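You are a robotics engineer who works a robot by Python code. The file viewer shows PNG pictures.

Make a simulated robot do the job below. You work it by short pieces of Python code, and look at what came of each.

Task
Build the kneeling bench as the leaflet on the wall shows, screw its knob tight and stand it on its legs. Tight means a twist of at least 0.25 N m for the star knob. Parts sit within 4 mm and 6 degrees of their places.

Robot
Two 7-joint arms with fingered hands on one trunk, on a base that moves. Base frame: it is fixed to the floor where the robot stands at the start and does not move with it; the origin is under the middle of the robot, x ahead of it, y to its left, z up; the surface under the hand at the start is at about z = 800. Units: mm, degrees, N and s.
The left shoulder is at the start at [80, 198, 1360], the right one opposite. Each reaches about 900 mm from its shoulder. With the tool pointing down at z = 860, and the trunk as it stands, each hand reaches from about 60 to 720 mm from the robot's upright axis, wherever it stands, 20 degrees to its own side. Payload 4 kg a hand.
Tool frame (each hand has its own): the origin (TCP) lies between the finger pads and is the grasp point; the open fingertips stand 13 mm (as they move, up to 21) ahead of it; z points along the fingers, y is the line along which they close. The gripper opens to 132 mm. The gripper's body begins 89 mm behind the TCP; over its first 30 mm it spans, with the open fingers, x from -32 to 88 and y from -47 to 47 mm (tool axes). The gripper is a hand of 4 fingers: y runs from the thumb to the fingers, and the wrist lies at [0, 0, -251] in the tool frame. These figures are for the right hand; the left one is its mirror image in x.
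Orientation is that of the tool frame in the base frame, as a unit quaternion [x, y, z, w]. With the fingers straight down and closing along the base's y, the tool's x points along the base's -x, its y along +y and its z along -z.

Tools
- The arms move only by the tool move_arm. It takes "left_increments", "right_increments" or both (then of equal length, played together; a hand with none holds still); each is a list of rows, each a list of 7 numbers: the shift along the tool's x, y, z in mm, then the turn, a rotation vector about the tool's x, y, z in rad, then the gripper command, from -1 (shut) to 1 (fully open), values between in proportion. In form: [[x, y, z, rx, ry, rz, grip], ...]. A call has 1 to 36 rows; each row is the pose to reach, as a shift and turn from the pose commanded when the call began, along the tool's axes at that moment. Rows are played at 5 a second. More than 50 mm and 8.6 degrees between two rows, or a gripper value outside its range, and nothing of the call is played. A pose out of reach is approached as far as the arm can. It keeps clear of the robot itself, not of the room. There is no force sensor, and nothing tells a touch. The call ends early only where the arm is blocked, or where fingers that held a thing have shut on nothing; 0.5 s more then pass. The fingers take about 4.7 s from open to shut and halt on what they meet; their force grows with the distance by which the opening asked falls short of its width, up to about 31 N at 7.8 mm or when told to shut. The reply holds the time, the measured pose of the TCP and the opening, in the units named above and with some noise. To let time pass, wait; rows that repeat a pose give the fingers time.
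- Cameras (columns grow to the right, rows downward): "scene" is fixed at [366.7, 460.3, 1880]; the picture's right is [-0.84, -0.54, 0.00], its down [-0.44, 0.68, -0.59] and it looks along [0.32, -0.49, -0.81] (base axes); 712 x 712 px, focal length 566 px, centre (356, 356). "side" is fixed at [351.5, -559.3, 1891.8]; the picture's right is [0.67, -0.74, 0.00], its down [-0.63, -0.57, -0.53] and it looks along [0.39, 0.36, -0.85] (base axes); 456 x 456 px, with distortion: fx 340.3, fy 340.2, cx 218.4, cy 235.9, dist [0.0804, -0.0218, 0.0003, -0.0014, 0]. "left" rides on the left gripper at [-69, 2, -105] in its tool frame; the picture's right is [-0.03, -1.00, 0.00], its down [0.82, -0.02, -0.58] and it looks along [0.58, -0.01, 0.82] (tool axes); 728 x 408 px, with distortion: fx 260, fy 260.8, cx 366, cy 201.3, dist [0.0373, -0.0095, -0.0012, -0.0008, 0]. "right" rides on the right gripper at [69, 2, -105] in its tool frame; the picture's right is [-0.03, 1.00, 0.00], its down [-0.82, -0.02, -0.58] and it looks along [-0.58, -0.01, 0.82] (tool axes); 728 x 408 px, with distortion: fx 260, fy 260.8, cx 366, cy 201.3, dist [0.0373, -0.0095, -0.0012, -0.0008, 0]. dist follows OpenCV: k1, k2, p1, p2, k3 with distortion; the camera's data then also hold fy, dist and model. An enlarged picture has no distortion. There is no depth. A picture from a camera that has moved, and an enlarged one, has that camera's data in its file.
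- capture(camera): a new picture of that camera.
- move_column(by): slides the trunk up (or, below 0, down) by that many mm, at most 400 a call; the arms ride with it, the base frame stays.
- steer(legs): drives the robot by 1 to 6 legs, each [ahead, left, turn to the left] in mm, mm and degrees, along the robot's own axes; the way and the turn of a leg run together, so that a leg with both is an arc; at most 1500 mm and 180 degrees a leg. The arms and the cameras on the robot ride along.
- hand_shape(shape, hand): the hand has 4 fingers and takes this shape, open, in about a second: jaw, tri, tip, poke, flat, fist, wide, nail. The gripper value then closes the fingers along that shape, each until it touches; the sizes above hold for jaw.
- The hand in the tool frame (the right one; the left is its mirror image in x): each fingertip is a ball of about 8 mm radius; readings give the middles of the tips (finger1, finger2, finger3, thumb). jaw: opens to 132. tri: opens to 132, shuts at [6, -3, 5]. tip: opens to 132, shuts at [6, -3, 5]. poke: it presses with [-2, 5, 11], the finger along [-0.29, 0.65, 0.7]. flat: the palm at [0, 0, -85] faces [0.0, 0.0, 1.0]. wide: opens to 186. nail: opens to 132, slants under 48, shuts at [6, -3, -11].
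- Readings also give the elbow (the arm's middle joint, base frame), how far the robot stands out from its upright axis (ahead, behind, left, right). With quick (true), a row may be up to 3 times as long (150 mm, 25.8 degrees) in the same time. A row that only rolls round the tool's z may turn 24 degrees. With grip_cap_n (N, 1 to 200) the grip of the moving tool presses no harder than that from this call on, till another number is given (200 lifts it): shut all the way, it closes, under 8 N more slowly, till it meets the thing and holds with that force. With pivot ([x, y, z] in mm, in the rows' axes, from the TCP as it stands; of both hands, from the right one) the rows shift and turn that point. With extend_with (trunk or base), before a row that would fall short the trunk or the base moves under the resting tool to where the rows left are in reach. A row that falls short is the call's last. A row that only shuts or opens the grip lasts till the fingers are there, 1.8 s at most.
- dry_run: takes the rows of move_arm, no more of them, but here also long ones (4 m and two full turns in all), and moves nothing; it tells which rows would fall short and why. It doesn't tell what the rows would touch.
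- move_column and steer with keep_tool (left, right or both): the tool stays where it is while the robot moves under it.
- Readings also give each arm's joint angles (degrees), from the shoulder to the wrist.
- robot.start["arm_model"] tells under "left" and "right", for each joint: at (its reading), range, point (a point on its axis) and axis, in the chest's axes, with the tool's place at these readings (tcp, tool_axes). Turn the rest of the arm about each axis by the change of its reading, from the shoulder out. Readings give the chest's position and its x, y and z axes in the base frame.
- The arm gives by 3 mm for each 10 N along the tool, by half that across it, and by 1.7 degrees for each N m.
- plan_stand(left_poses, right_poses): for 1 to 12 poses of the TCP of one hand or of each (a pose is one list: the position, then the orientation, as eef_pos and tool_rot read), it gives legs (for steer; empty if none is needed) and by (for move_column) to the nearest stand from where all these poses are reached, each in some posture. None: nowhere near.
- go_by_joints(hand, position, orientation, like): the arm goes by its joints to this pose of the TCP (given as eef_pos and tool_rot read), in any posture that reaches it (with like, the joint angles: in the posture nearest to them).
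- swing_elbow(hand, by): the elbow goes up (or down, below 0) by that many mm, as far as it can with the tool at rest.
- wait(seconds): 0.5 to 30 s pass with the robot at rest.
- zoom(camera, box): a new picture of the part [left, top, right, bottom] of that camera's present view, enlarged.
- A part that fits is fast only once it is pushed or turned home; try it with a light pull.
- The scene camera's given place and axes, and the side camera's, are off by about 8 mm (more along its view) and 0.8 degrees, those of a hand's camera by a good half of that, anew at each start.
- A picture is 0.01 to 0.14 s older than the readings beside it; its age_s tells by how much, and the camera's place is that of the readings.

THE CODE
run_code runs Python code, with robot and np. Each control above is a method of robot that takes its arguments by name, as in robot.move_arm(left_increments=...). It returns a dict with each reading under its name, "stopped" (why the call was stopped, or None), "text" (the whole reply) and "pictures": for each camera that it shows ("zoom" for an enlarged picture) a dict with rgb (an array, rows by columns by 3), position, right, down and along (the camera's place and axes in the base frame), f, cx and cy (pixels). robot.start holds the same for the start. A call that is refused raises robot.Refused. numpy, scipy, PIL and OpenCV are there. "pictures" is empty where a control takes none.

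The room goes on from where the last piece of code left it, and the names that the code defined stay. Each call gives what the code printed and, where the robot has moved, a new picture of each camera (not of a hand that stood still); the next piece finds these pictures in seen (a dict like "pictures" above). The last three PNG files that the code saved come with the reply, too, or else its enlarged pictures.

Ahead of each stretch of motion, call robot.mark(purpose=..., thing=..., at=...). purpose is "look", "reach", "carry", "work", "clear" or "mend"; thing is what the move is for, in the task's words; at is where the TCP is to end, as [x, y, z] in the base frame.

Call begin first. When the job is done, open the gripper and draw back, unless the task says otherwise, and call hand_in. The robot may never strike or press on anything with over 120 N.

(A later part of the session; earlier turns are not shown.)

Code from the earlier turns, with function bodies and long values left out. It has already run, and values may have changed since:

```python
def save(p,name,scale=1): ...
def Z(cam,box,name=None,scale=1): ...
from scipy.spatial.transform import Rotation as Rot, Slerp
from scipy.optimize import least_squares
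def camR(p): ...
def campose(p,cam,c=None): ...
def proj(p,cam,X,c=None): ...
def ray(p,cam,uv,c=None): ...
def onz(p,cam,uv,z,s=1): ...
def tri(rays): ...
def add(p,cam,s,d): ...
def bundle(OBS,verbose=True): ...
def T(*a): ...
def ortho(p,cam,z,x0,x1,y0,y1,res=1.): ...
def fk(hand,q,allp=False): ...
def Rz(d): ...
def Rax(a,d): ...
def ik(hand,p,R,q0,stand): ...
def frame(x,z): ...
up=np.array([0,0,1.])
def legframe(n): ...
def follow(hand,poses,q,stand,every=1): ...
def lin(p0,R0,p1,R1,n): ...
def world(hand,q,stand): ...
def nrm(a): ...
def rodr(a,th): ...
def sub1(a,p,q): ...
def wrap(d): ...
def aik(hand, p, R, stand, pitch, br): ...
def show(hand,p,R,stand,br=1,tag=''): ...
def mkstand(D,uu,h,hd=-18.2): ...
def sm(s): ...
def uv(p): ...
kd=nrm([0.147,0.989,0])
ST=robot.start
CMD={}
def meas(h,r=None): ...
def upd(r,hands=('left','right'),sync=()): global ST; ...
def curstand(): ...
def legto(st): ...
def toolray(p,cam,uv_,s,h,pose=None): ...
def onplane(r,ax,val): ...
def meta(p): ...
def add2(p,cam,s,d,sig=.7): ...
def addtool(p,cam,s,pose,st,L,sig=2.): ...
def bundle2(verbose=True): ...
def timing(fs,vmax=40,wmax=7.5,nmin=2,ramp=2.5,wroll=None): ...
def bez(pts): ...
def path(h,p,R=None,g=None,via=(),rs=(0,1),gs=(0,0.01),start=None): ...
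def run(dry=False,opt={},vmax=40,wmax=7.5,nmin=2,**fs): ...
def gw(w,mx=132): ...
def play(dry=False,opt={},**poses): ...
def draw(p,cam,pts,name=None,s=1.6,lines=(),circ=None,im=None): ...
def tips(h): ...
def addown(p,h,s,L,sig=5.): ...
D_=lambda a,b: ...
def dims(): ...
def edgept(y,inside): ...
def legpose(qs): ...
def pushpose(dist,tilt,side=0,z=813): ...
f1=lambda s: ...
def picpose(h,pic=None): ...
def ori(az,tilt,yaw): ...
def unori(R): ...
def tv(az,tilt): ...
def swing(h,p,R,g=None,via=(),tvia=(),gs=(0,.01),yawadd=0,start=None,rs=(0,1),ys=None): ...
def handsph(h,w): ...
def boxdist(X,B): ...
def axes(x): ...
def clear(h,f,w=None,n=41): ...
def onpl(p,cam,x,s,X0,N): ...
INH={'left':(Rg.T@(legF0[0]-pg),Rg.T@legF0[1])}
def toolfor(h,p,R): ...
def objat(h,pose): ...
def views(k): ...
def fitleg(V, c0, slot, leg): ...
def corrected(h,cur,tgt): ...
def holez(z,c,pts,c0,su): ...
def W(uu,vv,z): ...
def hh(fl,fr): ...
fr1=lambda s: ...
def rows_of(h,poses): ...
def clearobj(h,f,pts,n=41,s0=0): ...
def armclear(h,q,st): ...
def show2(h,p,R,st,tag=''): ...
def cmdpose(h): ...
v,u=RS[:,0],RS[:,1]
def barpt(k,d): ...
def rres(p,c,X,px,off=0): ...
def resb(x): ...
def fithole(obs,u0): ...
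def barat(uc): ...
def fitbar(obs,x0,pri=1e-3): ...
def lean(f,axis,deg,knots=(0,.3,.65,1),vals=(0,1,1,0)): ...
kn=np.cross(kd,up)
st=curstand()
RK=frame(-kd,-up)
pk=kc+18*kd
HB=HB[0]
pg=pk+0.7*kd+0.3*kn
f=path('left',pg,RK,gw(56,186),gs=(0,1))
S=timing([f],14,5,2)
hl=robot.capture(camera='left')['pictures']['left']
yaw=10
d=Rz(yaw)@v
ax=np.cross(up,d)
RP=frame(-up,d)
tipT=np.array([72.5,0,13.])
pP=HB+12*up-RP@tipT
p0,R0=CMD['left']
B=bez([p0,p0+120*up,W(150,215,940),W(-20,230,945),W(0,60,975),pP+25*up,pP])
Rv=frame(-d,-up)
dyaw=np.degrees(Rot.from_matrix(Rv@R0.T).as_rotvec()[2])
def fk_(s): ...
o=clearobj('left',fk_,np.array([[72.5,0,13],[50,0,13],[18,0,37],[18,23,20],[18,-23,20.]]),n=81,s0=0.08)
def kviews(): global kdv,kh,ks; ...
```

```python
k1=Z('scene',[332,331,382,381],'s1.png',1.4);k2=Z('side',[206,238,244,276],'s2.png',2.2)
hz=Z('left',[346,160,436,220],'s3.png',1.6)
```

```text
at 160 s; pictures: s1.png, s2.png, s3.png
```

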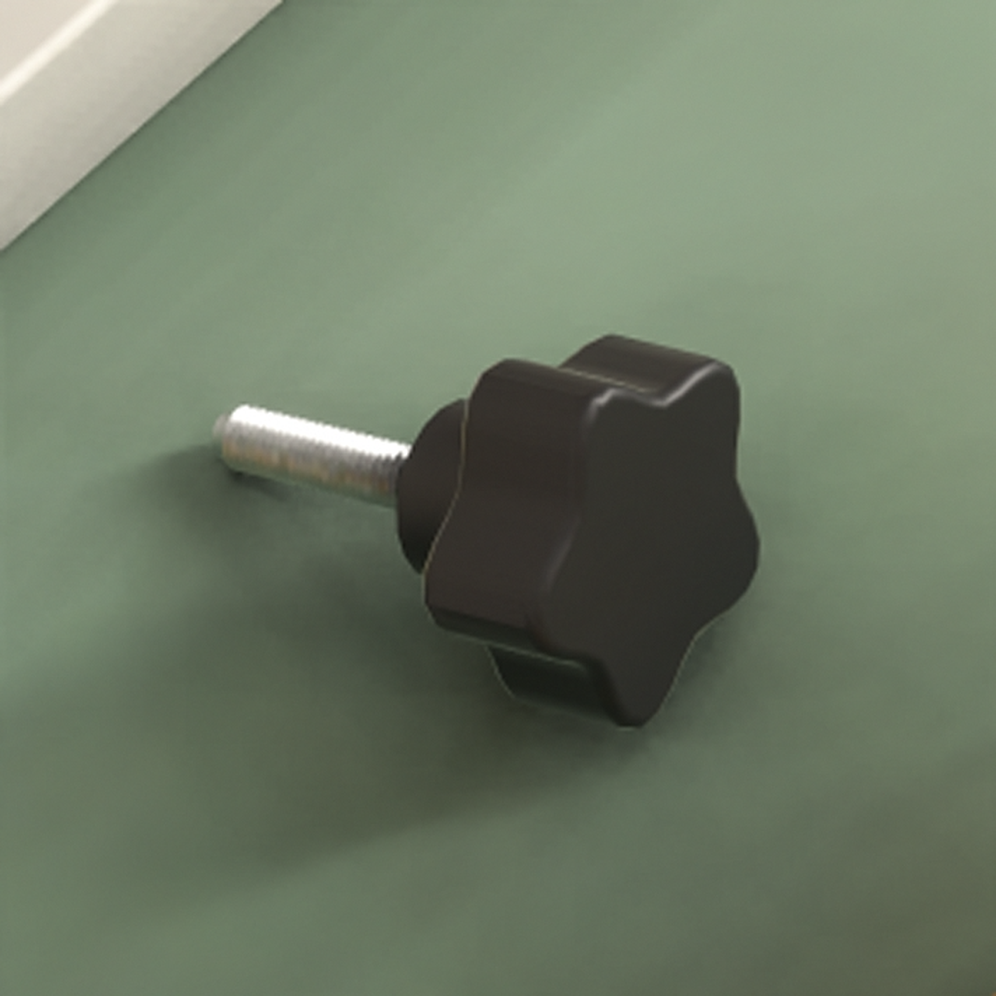

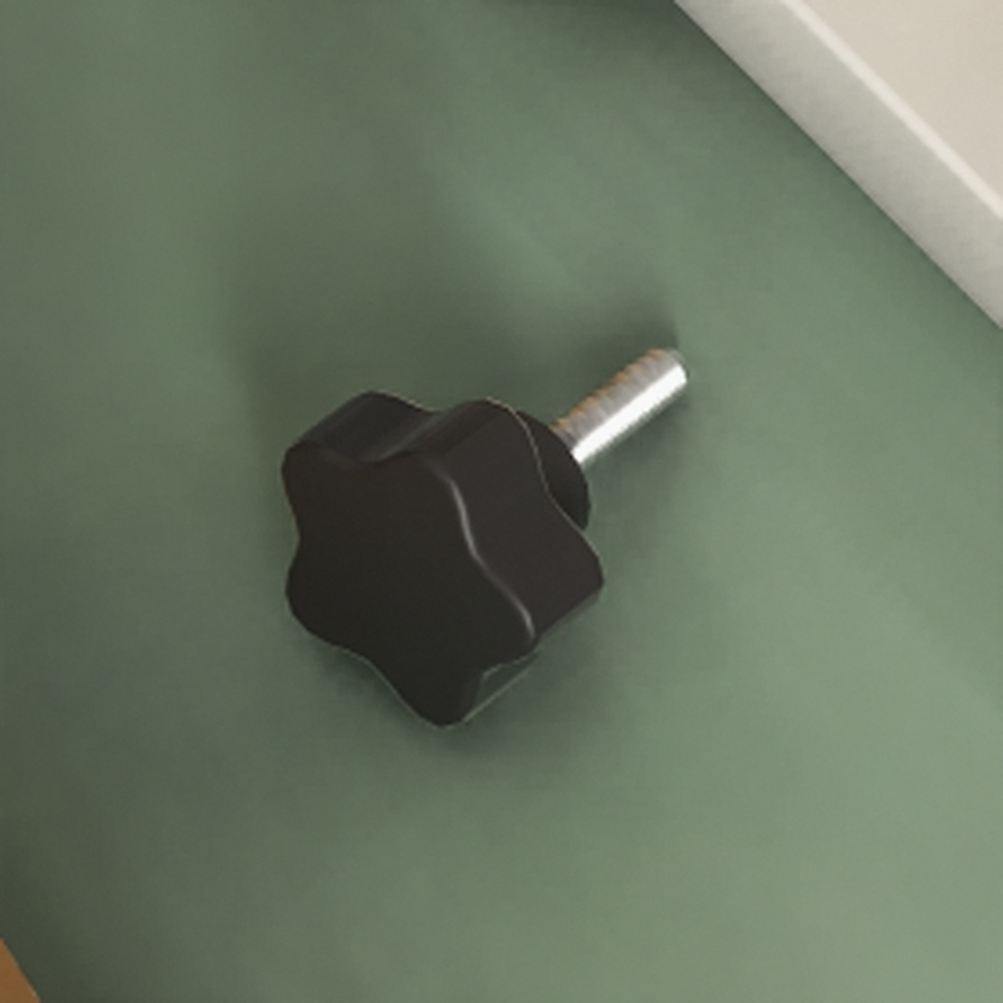

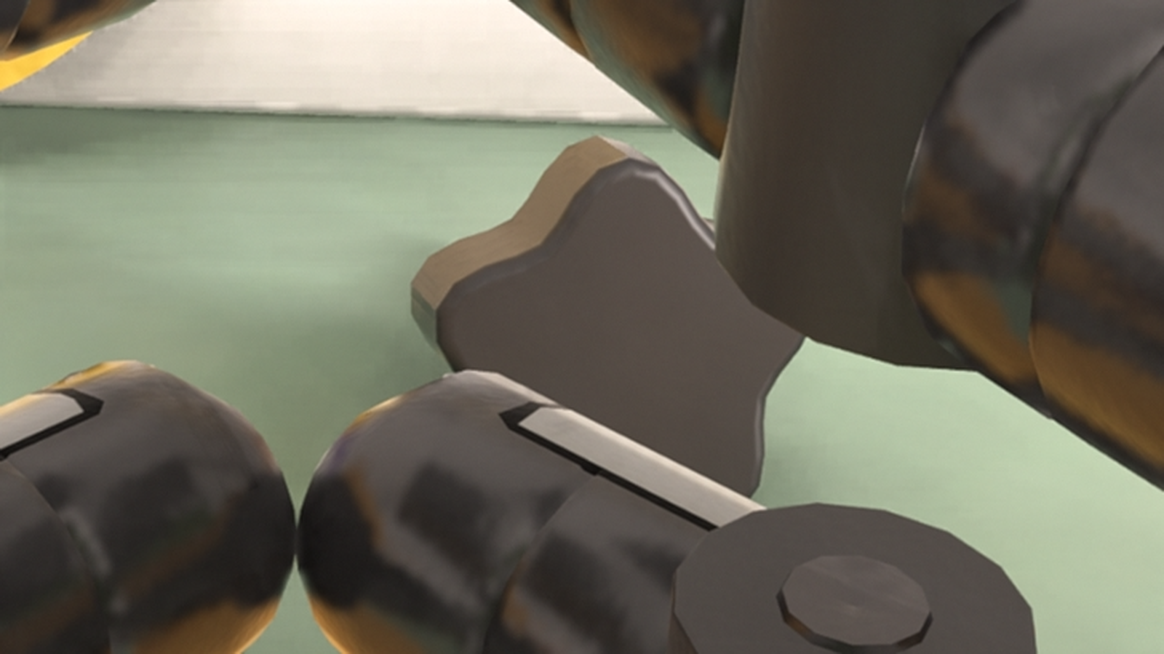

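```python
def kpt(k,Rl=23.):
    # knob frame: origin centre of outer face, x toward stud tip, lobe 0 along +z
    if k=='t': return np.array([62.5,0,0])
    if k=='c': return np.zeros(3)
    a=np.radians(72*k);return np.array([0.7,Rl*np.sin(a),Rl*np.cos(a)])
def fitknob(obs,p0,R0):
    def pose(x): return p0+x[:3],Rot.from_rotvec(np.radians(x[3:6])).as_matrix()@R0
    def res(x):
        p,R=pose(x);return np.concatenate([rres(z,c,p+R@kpt(k,x[6]),px) for z,c,k,px in obs])
    s=least_squares(res,[0]*6+[23]);p,R=pose(s.x);print('knob face',p,uv(p),'axis',R[:,0],'lobe0',R[:,2],'R',s.x[6],'res',np.abs(s.fun).max(),'tip',p+R@kpt('t'));return p,R
obs=[(k1,'scene',0,(603,397)),(k1,'scene',-1,(728,368)),(k1,'scene',-2,(757,570)),(k1,'scene',2,(640,724)),(k1,'scene',1,(535,620)),(k1,'scene','t',(222,436)),
(k2,'side',0,(425,457)),(k2,'side',1,(285,460)),(k2,'side',2,(292,610)),(k2,'side',-2,(447,727)),(k2,'side',-1,(537,645)),(k2,'side','t',(676,362))]
KP=fitknob(obs,W(0,165,825),Rz(15))
s_=KP[1][:,0];print('az',np.degrees(np.arctan2(s_[1],s_[0])),'rel v',np.degrees(np.arctan2(s_@u,s_@v)),'pitch',np.degrees(np.arcsin(s_[2])))
for k in range(5): print(k,KP[0]+KP[1]@(kpt(k)+[15.5,0,0]))
print(robot.start.keys())
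```

```text
knob face [ 780.4  -182.76  825.82] [-16. 156.] axis [ 0.95  0.03 -0.31] lobe0 [0.31 0.   0.95] R 23.04254574456211 res 1.7819411345153071 tip [ 839.73 -180.62  806.27]
az 2.0625199944772565 rel v 19.642350300254726 pitch -18.22979150672542
0 [ 802.98 -182.16  842.6 ]
1 [ 797.28 -160.33  827.69]
2 [ 789.51 -168.73  803.2 ]
3 [ 790.41 -195.75  802.96]
4 [ 798.73 -204.05  827.31]
dict_keys(['stopped', 'text', 'clock', 'left_eef_pos', 'left_tool_rot', 'left_gripper_width', 'left_shape', 'left_fingertips', 'left_joint angles', 'left_elbow', 'right_eef_pos', 'right_tool_rot', 'right_gripper_width', 'right_shape', 'right_fingertips', 'right_joint angles', 'right_elbow', 'trunk travel left (down, up)', 'robot x, y, heading', 'stands out', 'chest position', 'chest axes', 'pictures', 'arm_model'])
at 160 s; pictures: none, as the robot has not moved
```

```python
sh=nrm([s_[0],s_[1],0]);tl=8
xk=sh*np.cos(np.radians(tl))-up*np.sin(np.radians(tl));zk=-up*np.cos(np.radians(tl))-sh*np.sin(np.radians(tl))
RK2=frame(xk,zk)
ps=KP[0]+40.5*s_-0.5*up
pk2=ps-RK2@[18,0,4.5];print(pk2,uv(pk2),'head pair in knob frame',KP[1].T@(pk2+RK2@[-18,0,4.5]-KP[0]))
p0,R0=CMD['left']
pre=pk2-45*zk
B=bez([p0,W(0,60,960),W(-5,170,950),pre])
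dy=190-(172.42+190-360-np.degrees(np.arctan2(sh[1],sh[0])));print(dy)
def fa(s):
    t=np.clip(s/0.6,0,1);a=np.clip((s-0.05)/0.9,0,1);e=np.clip((s-0.6)/0.4,0,1)
    R=Rax(np.cross(up,sh),tl*e)@Rax(ax,-90*(1-t))@Rz(dy*a)@Rv
    return B(s),R,gw(64,186)
print(np.degrees(Rot.from_matrix(fa(1)[1]@RK2.T).magnitude()),np.degrees(Rot.from_matrix(fa(0)[1]@R0.T).magnitude()))
clear('left',fa,n=81)
for s in np.linspace(0,1,11): show2('left',fa(s)[0],fa(s)[1],st,str(uv(fa(s)[0]))+str(round(fa(s)[0][2])))
show2('left',pk2,RK2,st)
S=timing([fa],35,8.2,2);play(dry=True,left=[fa(s) for s in S]+[(pk2,RK2,0)])
```

```text
[ 801.66 -181.99  819.61] [ -9. 176.] head pair in knob frame [ 5.23 -0.06 -6.87]
189.6425199944773
0.00016969422257706368 1.9625192454666264e-14
{'table': (48.2, 1.0, [18.0, 40.0, 5.0]), 'tray': (48.7, 1.0, [18.0, 44.0, -18.0])}
[ -2. -13.]937 (2, 28) [-69. -25.  17.  93.  61.  95. -24.] 38 lowest elbow ({'legL': 186, 'legR': 155, 'table': 96}, 984)
[-2. 10.]943 (-10, 14) [-62. -21.  13. 108.  82.  91. -31.] 39 lowest elbow ({'legL': 169, 'legR': 130, 'table': 140}, 991)
[-2. 34.]946 (-24, 0) [-52. -25.  30. 105. 100.  94. -28.] 41 lowest elbow ({'legL': 145, 'legR': 119, 'table': 137}, 981)
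[-2. 59.]948 (-34, -10) [-42. -20.  40.  99. 112. 106. -26.] 46 lowest elbow ({'legL': 116, 'legR': 134, 'table': 137}, 985)
[-2. 84.]946 (-38, -14) [-33. -14.  51.  83. 119. 120. -20.] 44 lowest elbow ({'legL': 82, 'legR': 153, 'table': 144}, 1004)
[ -3. 107.]941 (-36, -12) [-26.  -3.  58.  61. 123. 131.  -9.] 33 lowest elbow ({'legL': 52, 'legR': 166, 'table': 173}, 1034)
[ -4. 129.]933 (-28, -6) [-21.  13.  58.  35. 130. 135.   7.] 29 lowest elbow ({'legL': 53, 'legR': 179, 'table': 213}, 1073)
[ -5. 148.]922 (-22, -2) [-20.  22.  46.  36. 132. 134.  28.] 30 lowest elbow ({'legL': 63, 'legR': 181, 'table': 231}, 1092)
[ -5. 164.]907 (-16, 0) [-19.  32.  31.  40. 134. 133.  49.] 30 lowest elbow ({'legL': 74, 'legR': 179, 'table': 240}, 1108)
[ -6. 176.]888 (-10, 4) [-18.  45.   6.  49. 135. 132.  70.] 29 lowest elbow ({'legL': 79, 'legR': 175, 'table': 246}, 1120)
[ -7. 182.]864 (-2, 10) [-17.  50.   3.  39. 143. 122.  86.] 21 lowest elbow ({'legL': 88, 'legR': 172, 'table': 256}, 1138)
 (6, 18) [-17.  54.  -6.  35. 149. 110.  92.] 15 lowest elbow ({'legL': 79, 'legR': 152, 'table': 220}, 1136)
rows [32] ['every row is in reach']
at 160 s; pictures: scene, side
```

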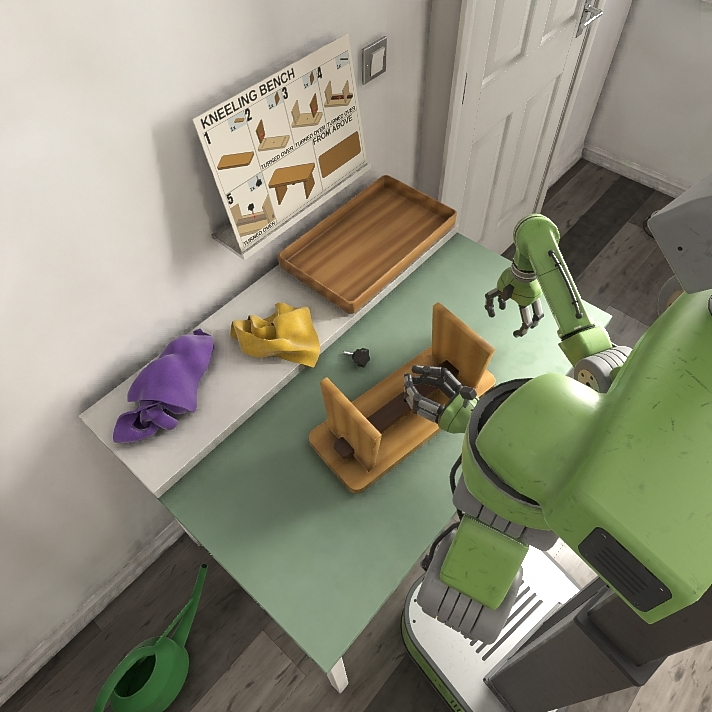

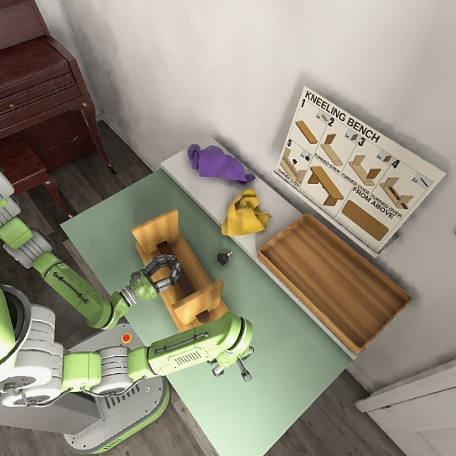

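```python
robot.mark(purpose='mend',thing='star knob',at=[float(x) for x in pk2])
r=play(left=[fa(s) for s in S])
hz=Z('left',[266,100,466,240],'s3.png',1.6)
k1=Z('scene',[317,301,397,381],'s1.png',1.4);k2=Z('side',[196,218,256,278],'s2.png',2.2)
pp=picpose('left');print(pp[0]-CMD['left'][0])
```

```text
t 167.7 stopped None base [222.1, -1.8, -18.2] chest [225.1, -2.3, 1318.9]
left [ 810.7 -183.5  864.7] err [ 2.78 -1.73  0.53] [-0.07 -0.08  0.24] w 63.0 q [-17.1, 51.4, -0.2, 41.4, 142.6, 122.4, 85.7] 
  tips [[-17.9, 38.8, 5.2], [17.5, 39.6, 6.1], [18.2, -40.3, 5.2], [-19.2, -40.1, 4.6]]
>> left joints allow a turn about the tool's z of: [260.0, -80.0]
[0.43 0.06 0.72]
at 168 s; pictures: scene, left, side, s3.png, s1.png, s2.png
```

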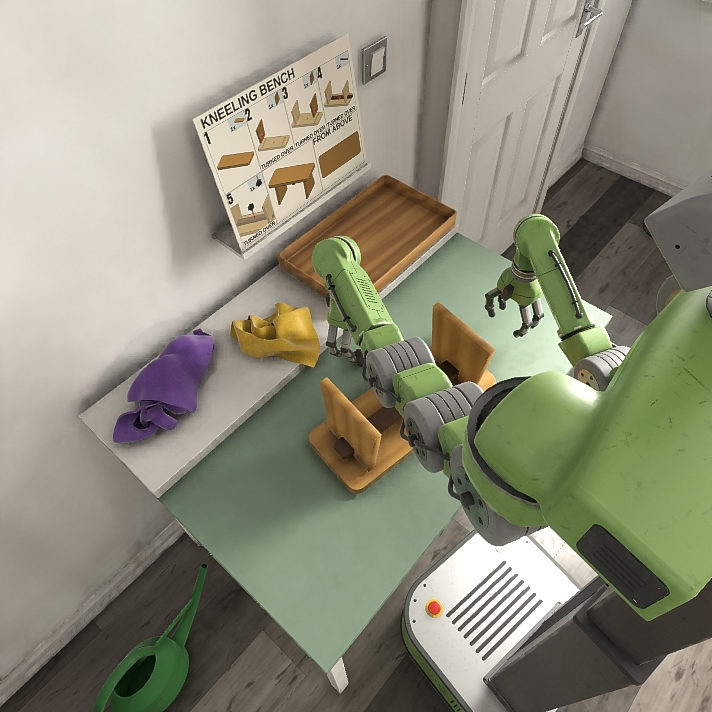

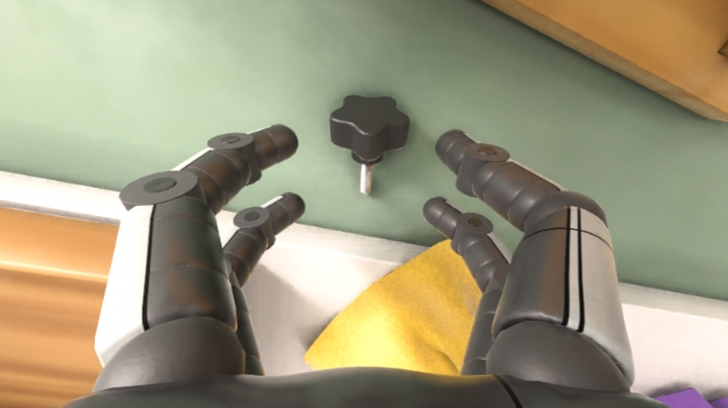

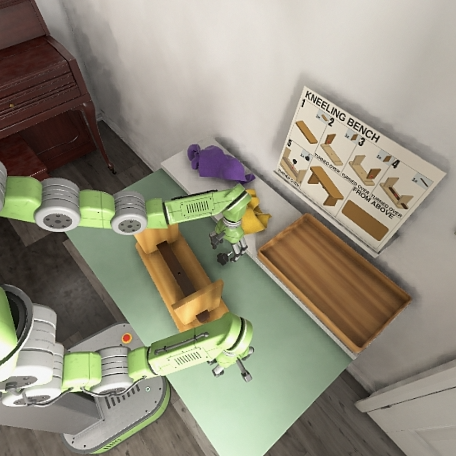

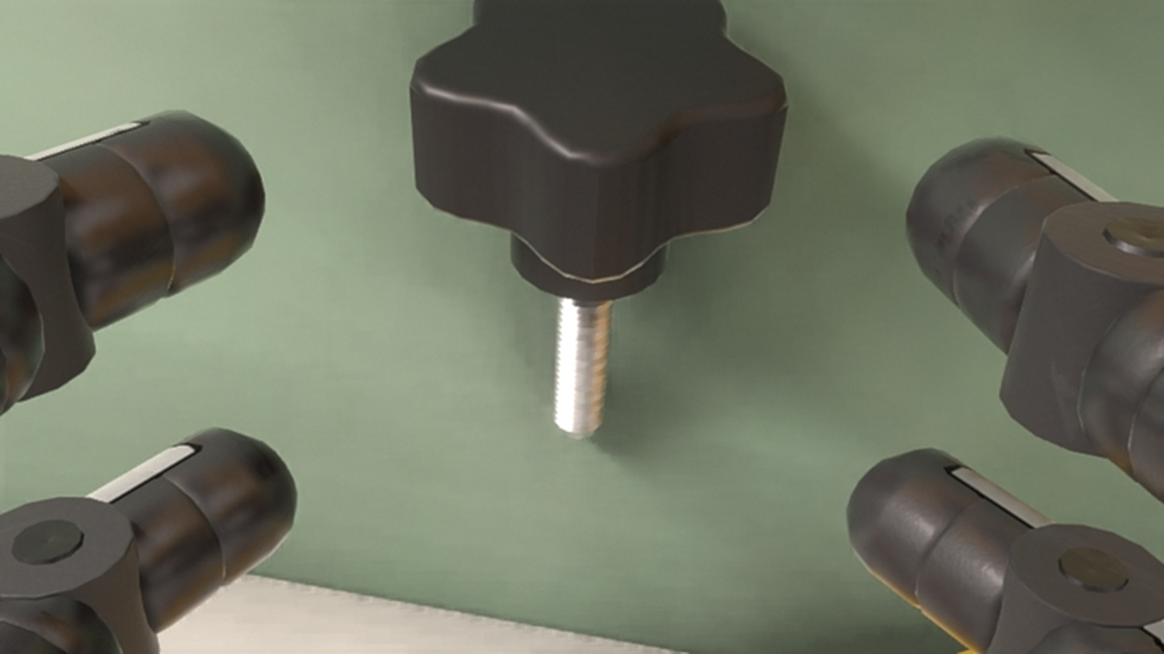

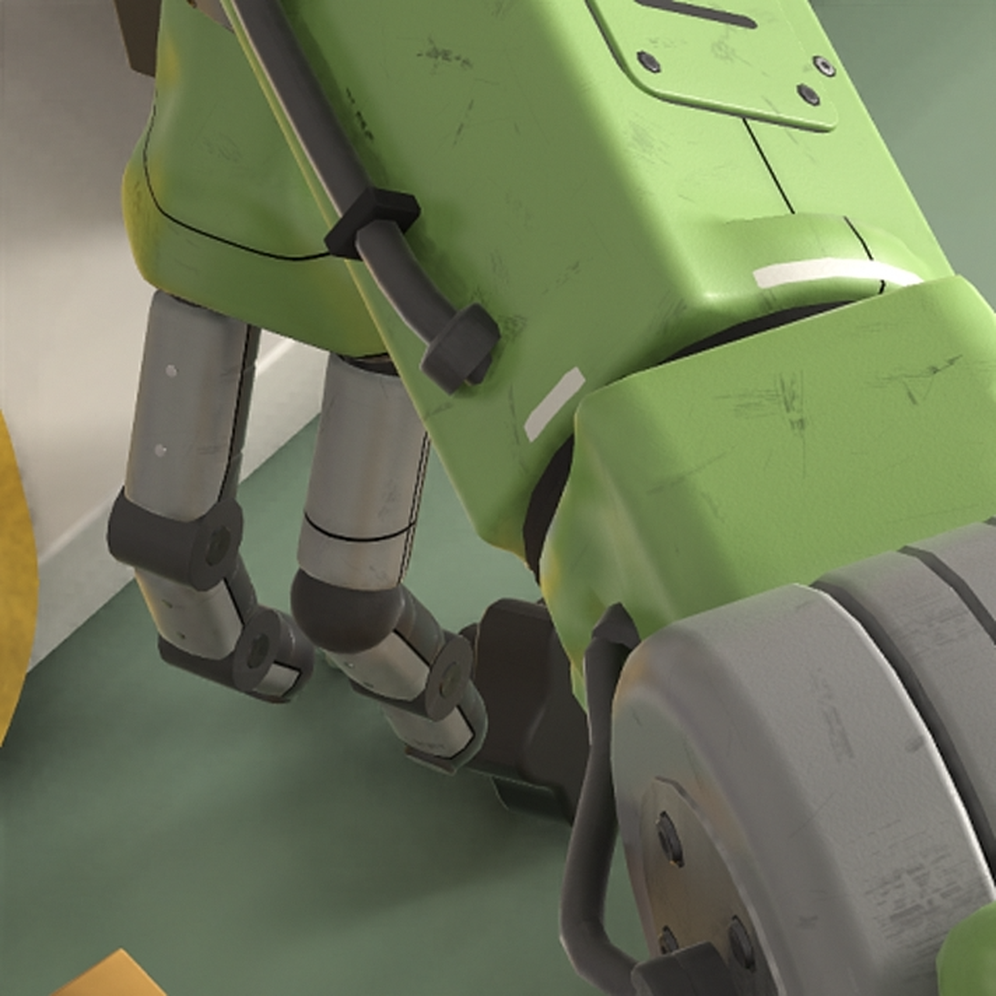

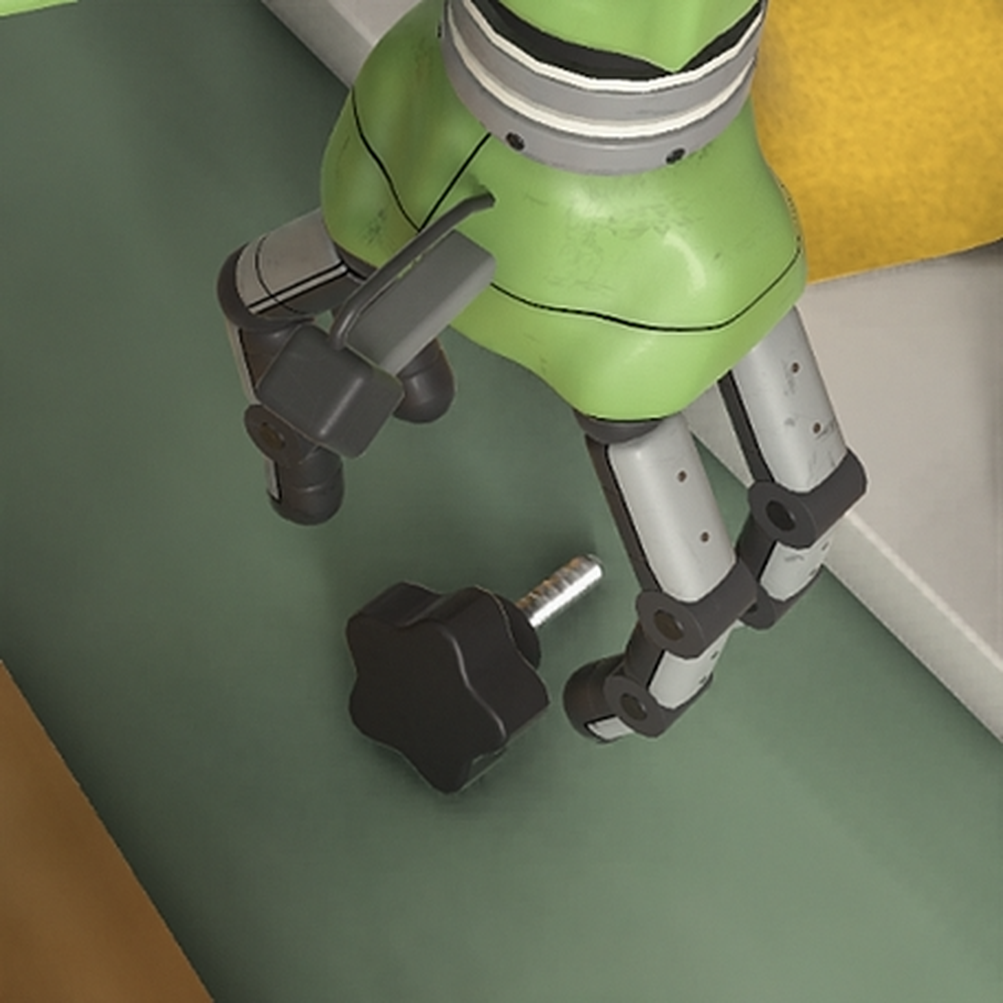

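```python
for nm,X,px in [('top',kpt(0),(596,163)),('s-1',kpt(-1),(413,83)),('s1',kpt(1),(787,100)),('topi',kpt(0)+[16,0,0],(593,281)),('tip',kpt('t')+[0,0,3],(577,438))]:
    Xw=KP[0]+KP[1]@X;Y=onz(hz,'left',px,Xw[2],1.6);print(nm,RK2.T@(Y-Xw))
p,R=pp
for t in ST['left_fingertips']: print(t,proj(hz,'left',p+R@np.array(t))*1.6,proj(k2,'side',p+R@np.array(t))*2.2,proj(k1,'scene',p+R@np.array(t))*1.4)
```

```text
top [ 0.14 -2.49 -0.02]
s-1 [ 0.18 -2.84 -0.03]
s1 [ 0.41 -2.9  -0.06]
topi [-0.12 -2.81  0.02]
tip [-0.85 -1.94  0.12]
[-17.9, 38.8, 5.2] [[175.   200.62]] [[592.9  695.15]] [[658.61 428.53]]
[17.5, 39.6, 6.1] [[219.5  489.28]] [[699.04 597.41]] [[499.49 370.52]]
[18.2, -40.3, 5.2] [[914.79 518.26]] [[408.81 384.35]] [[269.91 664.5 ]]
[-19.2, -40.1, 4.6] [[986.87 216.25]] [[297.91 485.58]] [[443.64 728.83]]
at 168 s; pictures: none, as the robot has not moved
```

```python
pg=pk2+RK2@[0.3,-1.6,0.6]
f=path('left',pg,RK2,gw(56,186),gs=(0,1));S=timing([f],14,5,2)
r=play(opt={'grip_cap_n':10},left=[f(s) for s in S]+[(pg,RK2,-1.0)])
hz=Z('left',[266,130,466,290],'s3.png',1.6)
k2=Z('side',[201,230,251,280],'s2.png',2.2)
hz2=Z('left',[266,130,466,290],'s1.png',1.6)
```

```text
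t 172.1 stopped None base [222.1, -1.8, -18.2] chest [225.6, -2.7, 1315.6]
left [ 803.1 -181.1  817.8] err [ 1.28 -0.71 -1.17] [-0.18 -0.09  0.25] w 24.3 q [-17.5, 53.3, -5.2, 37.1, 148.6, 111.3, 91.5] 
  tips [[-17.7, 23.5, 3.9], [17.7, 9.1, 4.2], [18.0, -9.2, 5.6], [-19.1, -23.6, 5.1]]
>> left joints allow a turn about the tool's z of: [270.0, -80.0]
at 172 s; pictures: scene, left, side, s3.png, s2.png, s1.png
```

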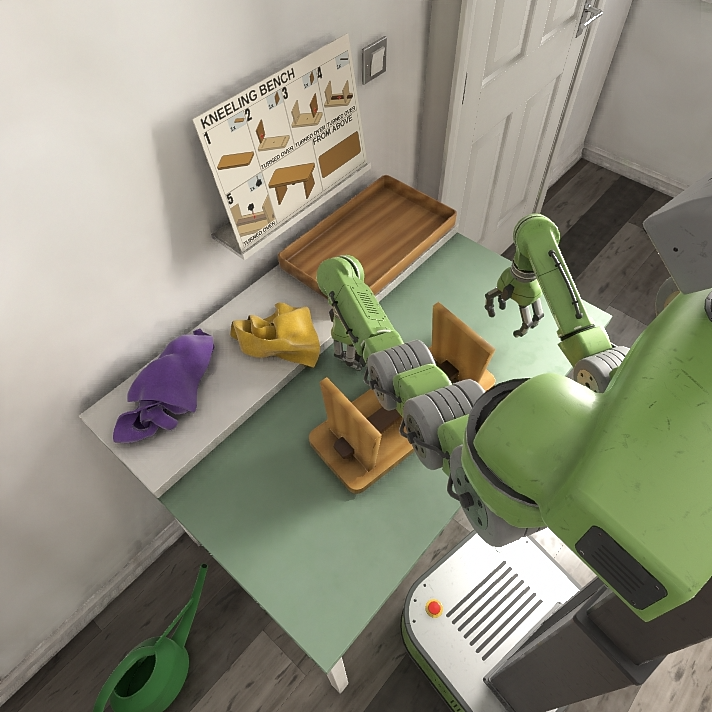

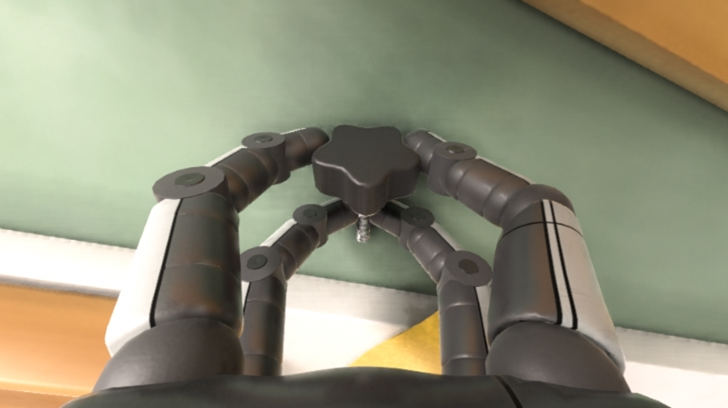

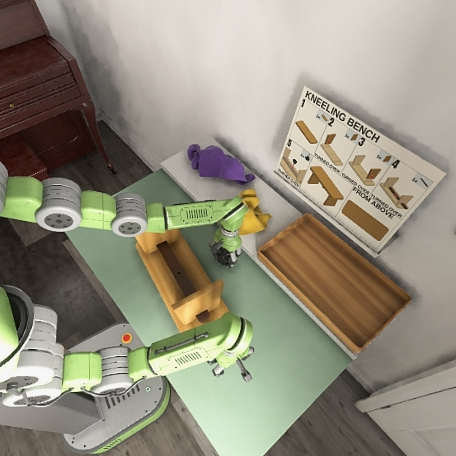

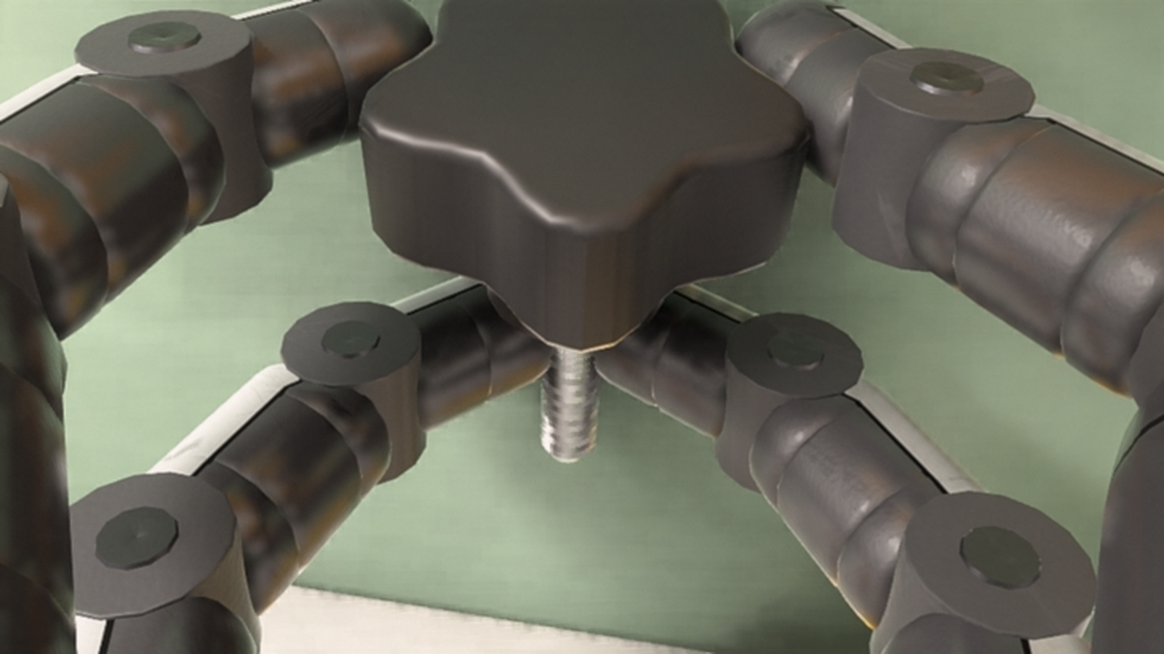

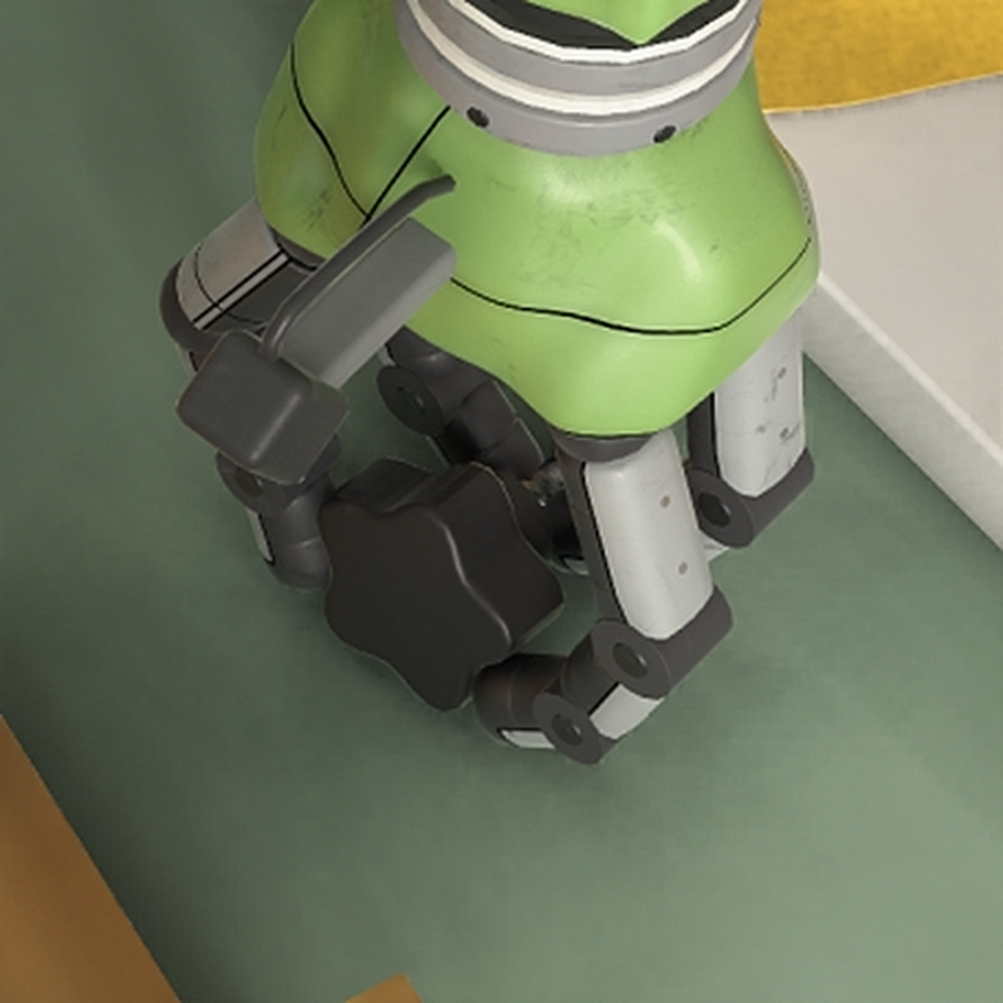

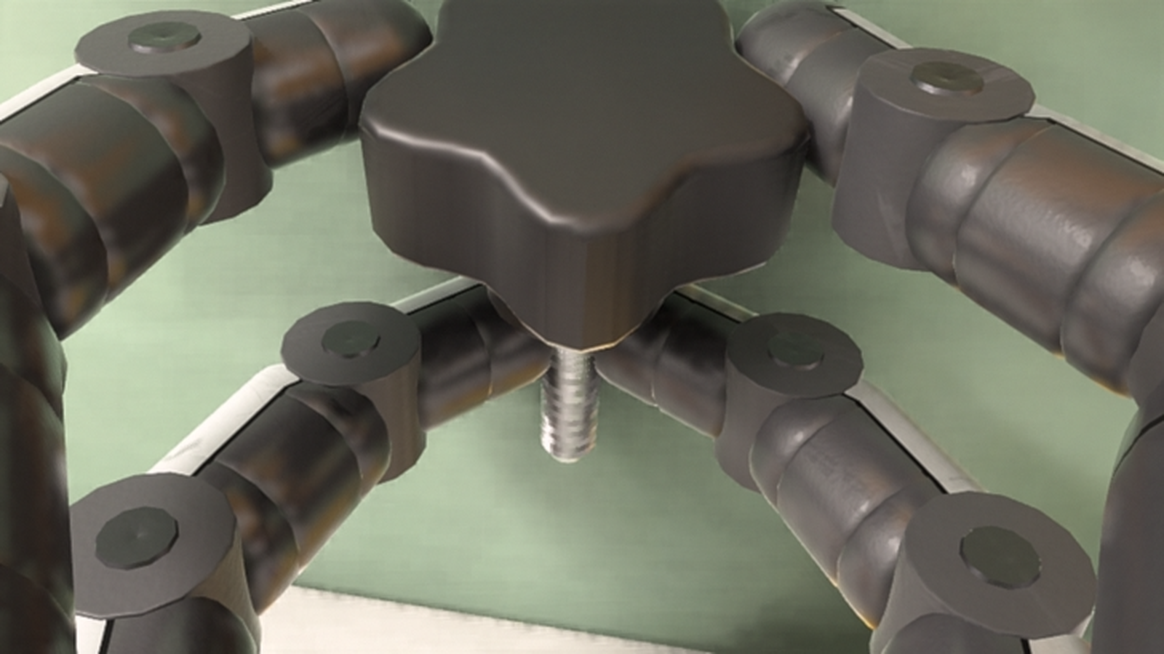

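```python
def kpt(k,Rl=23.):
    if k=='t': return np.array([62.5,0,0])
    if k=='tt': return np.array([62.5,0,3.])
    if k=='c': return np.zeros(3)
    x=0.7
    if isinstance(k,str): x=16.7;k=int(k[1:])
    a=np.radians(72*k);return np.array([x,Rl*np.sin(a),Rl*np.cos(a)])
def inhand(z,pts,extra=()):
    # knob pose in the tool frame from the left hand camera, held by the pinch priors
    p,R=picpose('left')
    R0=frame([np.cos(.17),0,np.sin(.17)],[np.sin(.17),0,-np.cos(.17)])
    def pose(x): return x[:3],Rot.from_rotvec(np.radians(x[3:6])).as_matrix()@R0
    def res(x):
        a,B_=pose(x);return np.concatenate([rres(z,'left',p+R@(a+B_@kpt(k)),px) for k,px in pts]+[0.3*rres(zz,c,p+R@(a+B_@kpt(k)),px) for zz,c,k,px in extra])
    s=least_squares(res,[-22,0,-3,0,0,0]);a,B_=pose(s.x)
    print('face',a,'axis',B_[:,0],'pitch',np.degrees(np.arctan2(B_[2,0],B_[0,0])),'tip',a+B_@kpt('t'),'at40',a+40.5*B_[:,0],'res',np.abs(s.fun).max());return a,B_
pts=[(0,(582,230)),(-1,(363,122)),(1,(808,135)),('i0',(580,349)),('tt',(568,462))]
inhand(hz,pts)
INH['left']=inhand(hz,pts,[(k2,'side',0,(432,513)),(k2,'side',1,(322,510)),(k2,'side',2,(328,622)),(k2,'side',-2,(445,710)),(k2,'side',-1,(512,652))])
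p,R=picpose('left');print('if unmoved',R.T@(KP[0]-p),R.T@(KP[0]+KP[1]@kpt('t')-p),p-CMD['left'][0])
```

```text
face [-20.33  -1.18  -4.01] axis [0.99 0.01 0.17] pitch 9.57505334231408 tip [41.3  -0.85  6.39] at40 [19.61 -0.97  2.73] res 0.37243787167422937
face [-19.95  -1.08  -3.33] axis [0.99 0.   0.16] pitch 9.364512109271336 tip [41.72 -0.85  6.84] at40 [20.01 -0.93  3.26] res 0.5902051654937246
if unmoved [-22.22   0.02  -5.42] [39.27  0.04  5.76] [-0.16 -1.58 -1.59]
at 172 s; pictures: none, as the robot has not moved
```

```python
a_=np.array([-20.6,-0.1,-3.9]);t_=np.radians(9.5);B_=frame([np.cos(t_),0,np.sin(t_)],[np.sin(t_),0,-np.cos(t_)]);INH['left']=(a_,B_)
def knobat(h): return HB+(h+62.5)*up,frame(-up,-d)
pP,RP=toolfor('left',*knobat(6));print(pP,RP)
robot.mark(purpose='carry',thing='star knob',at=[float(x) for x in pP-19*up])
r=run(vmax=14,left=path('left',pg+35*up-4*v))
hz=Z('left',[266,130,466,290],'s3.png',1.6)
```

```text
[ 636.62 -119.87  899.81] [[-0.16  0.13  0.98]
 [ 0.02  0.99 -0.13]
 [-0.99  0.   -0.17]]
t 173.6 stopped None base [222.0, -1.8, -18.2] chest [225.5, -2.8, 1315.6]
left [ 799.  -181.2  853.2] err [ 1.   -2.02 -0.77] [-0.18 -0.09  0.25] w 24.3 q [-17.6, 47.6, 1.2, 45.0, 141.5, 124.3, 85.2] 
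  tips [[-17.7, 23.5, 3.9], [17.7, 9.1, 4.2], [18.0, -9.2, 5.6], [-19.1, -23.6, 5.1]]
>> left joints allow a turn about the tool's z of: [260.0, -80.0]
at 174 s; pictures: scene, left, side, s3.png
```

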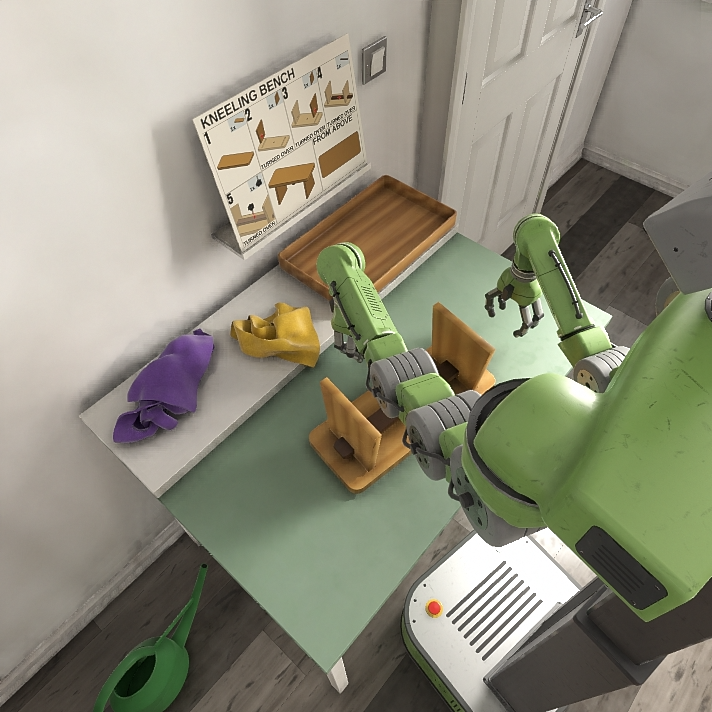

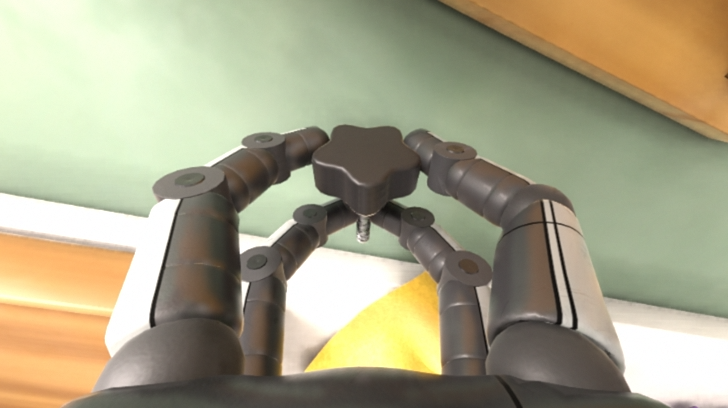

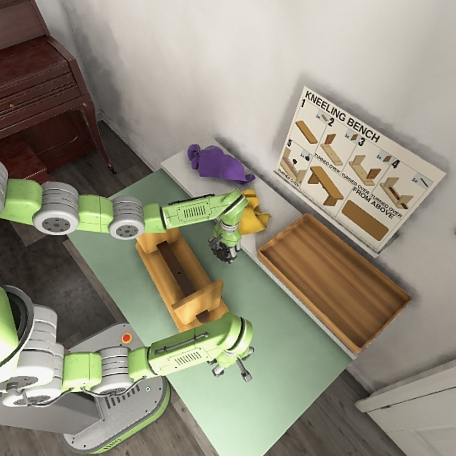

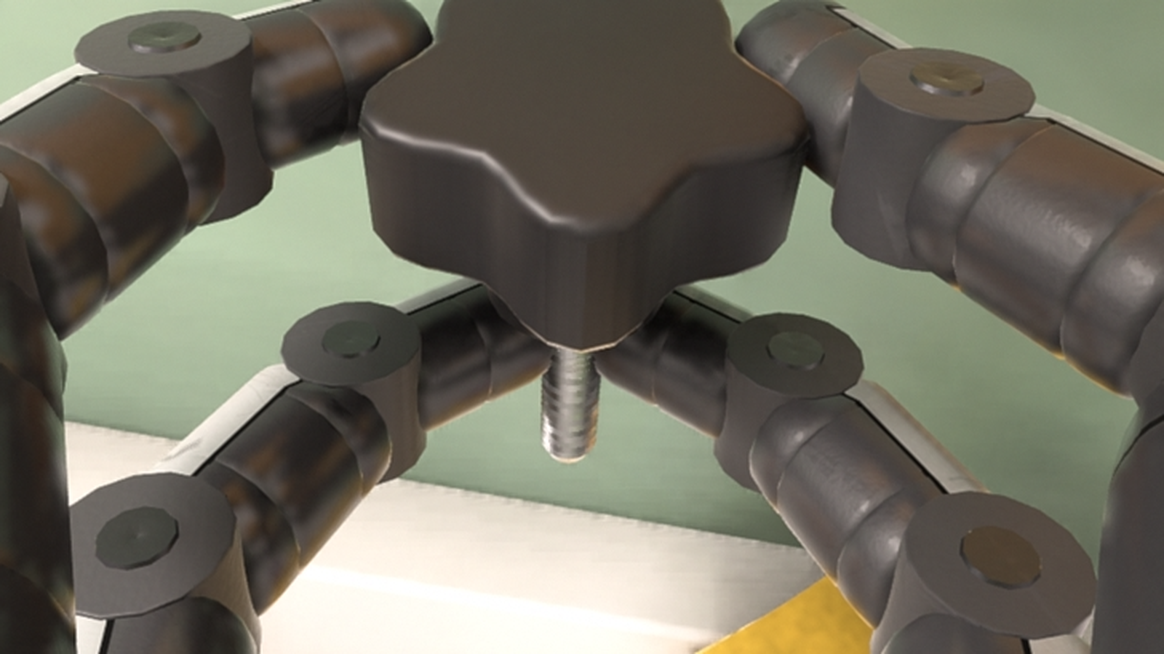

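```python
p0,R0=CMD['left']
B=bez([p0,W(-5,150,935),W(0,20,945),pP+20*up,pP])
def fb(s):
    t=np.clip((s-0.4)/0.56,0,1);a=np.clip(s/0.92,0,1);e=np.clip(s/0.3,0,1)
    return B(s),Rax(np.cross(up,sh),tl*(1-e))@Rax(ax,-80.5*t)@Rz(dy*(1-a))@Rv,-1.0
print(np.degrees(Rot.from_matrix(fb(1)[1]@RP.T).magnitude()),np.degrees(Rot.from_matrix(fb(0)[1]@R0.T).magnitude()))
assert clear('left',fb,w=40,n=81)>15
clearobj('left',fb,np.array([kpt('t')]+[kpt(k) for k in range(5)]))
r=run(vmax=30,wmax=8,left=fb)
def kviews():
    global ks,kdv,kh
    ks=Z('scene',[377,360,437,420],'s1.png',1.4);kdv=Z('side',[157,250,199,292],'s2.png',2.2);kh=Z('left',[266,130,466,290],'s3.png',1.6)
kviews();pp=picpose('left');print(pp[0]-CMD['left'][0])
```

```text
1.4079884930462393e-14 0.00016969422257706368
{'table': (38.0, 0.0, [18.0, 28.0, 5.0])}
load {'table': (41.4, 0.0), 'shelf': (47.7, 0.0), 'seat': (35.3, 1.0), 'legL': (112.8, 0.7), 'legR': (98.6, 0.5), 'tray': (92.5, 0.05)}
t 180.3 stopped None base [222.1, -1.8, -18.2] chest [223.8, -2.4, 1317.9]
left [ 637.1 -122.9  900.7] err [ 0.48 -3.03  0.89] [-0.08 -0.06 -0.15] w 25.4 q [-64.7, -30.0, 30.0, 84.6, 72.1, 88.8, -23.0] 
  tips [[-17.7, 23.5, 3.9], [18.3, 9.6, 5.1], [18.0, -9.2, 5.6], [-18.9, -23.7, 3.8]]
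>> left joints allow a turn about the tool's z of: [160.0, -200.0]
[ 0.4  -3.81  2.57]
at 180 s; pictures: scene, left, side, s1.png, s2.png, s3.png
```

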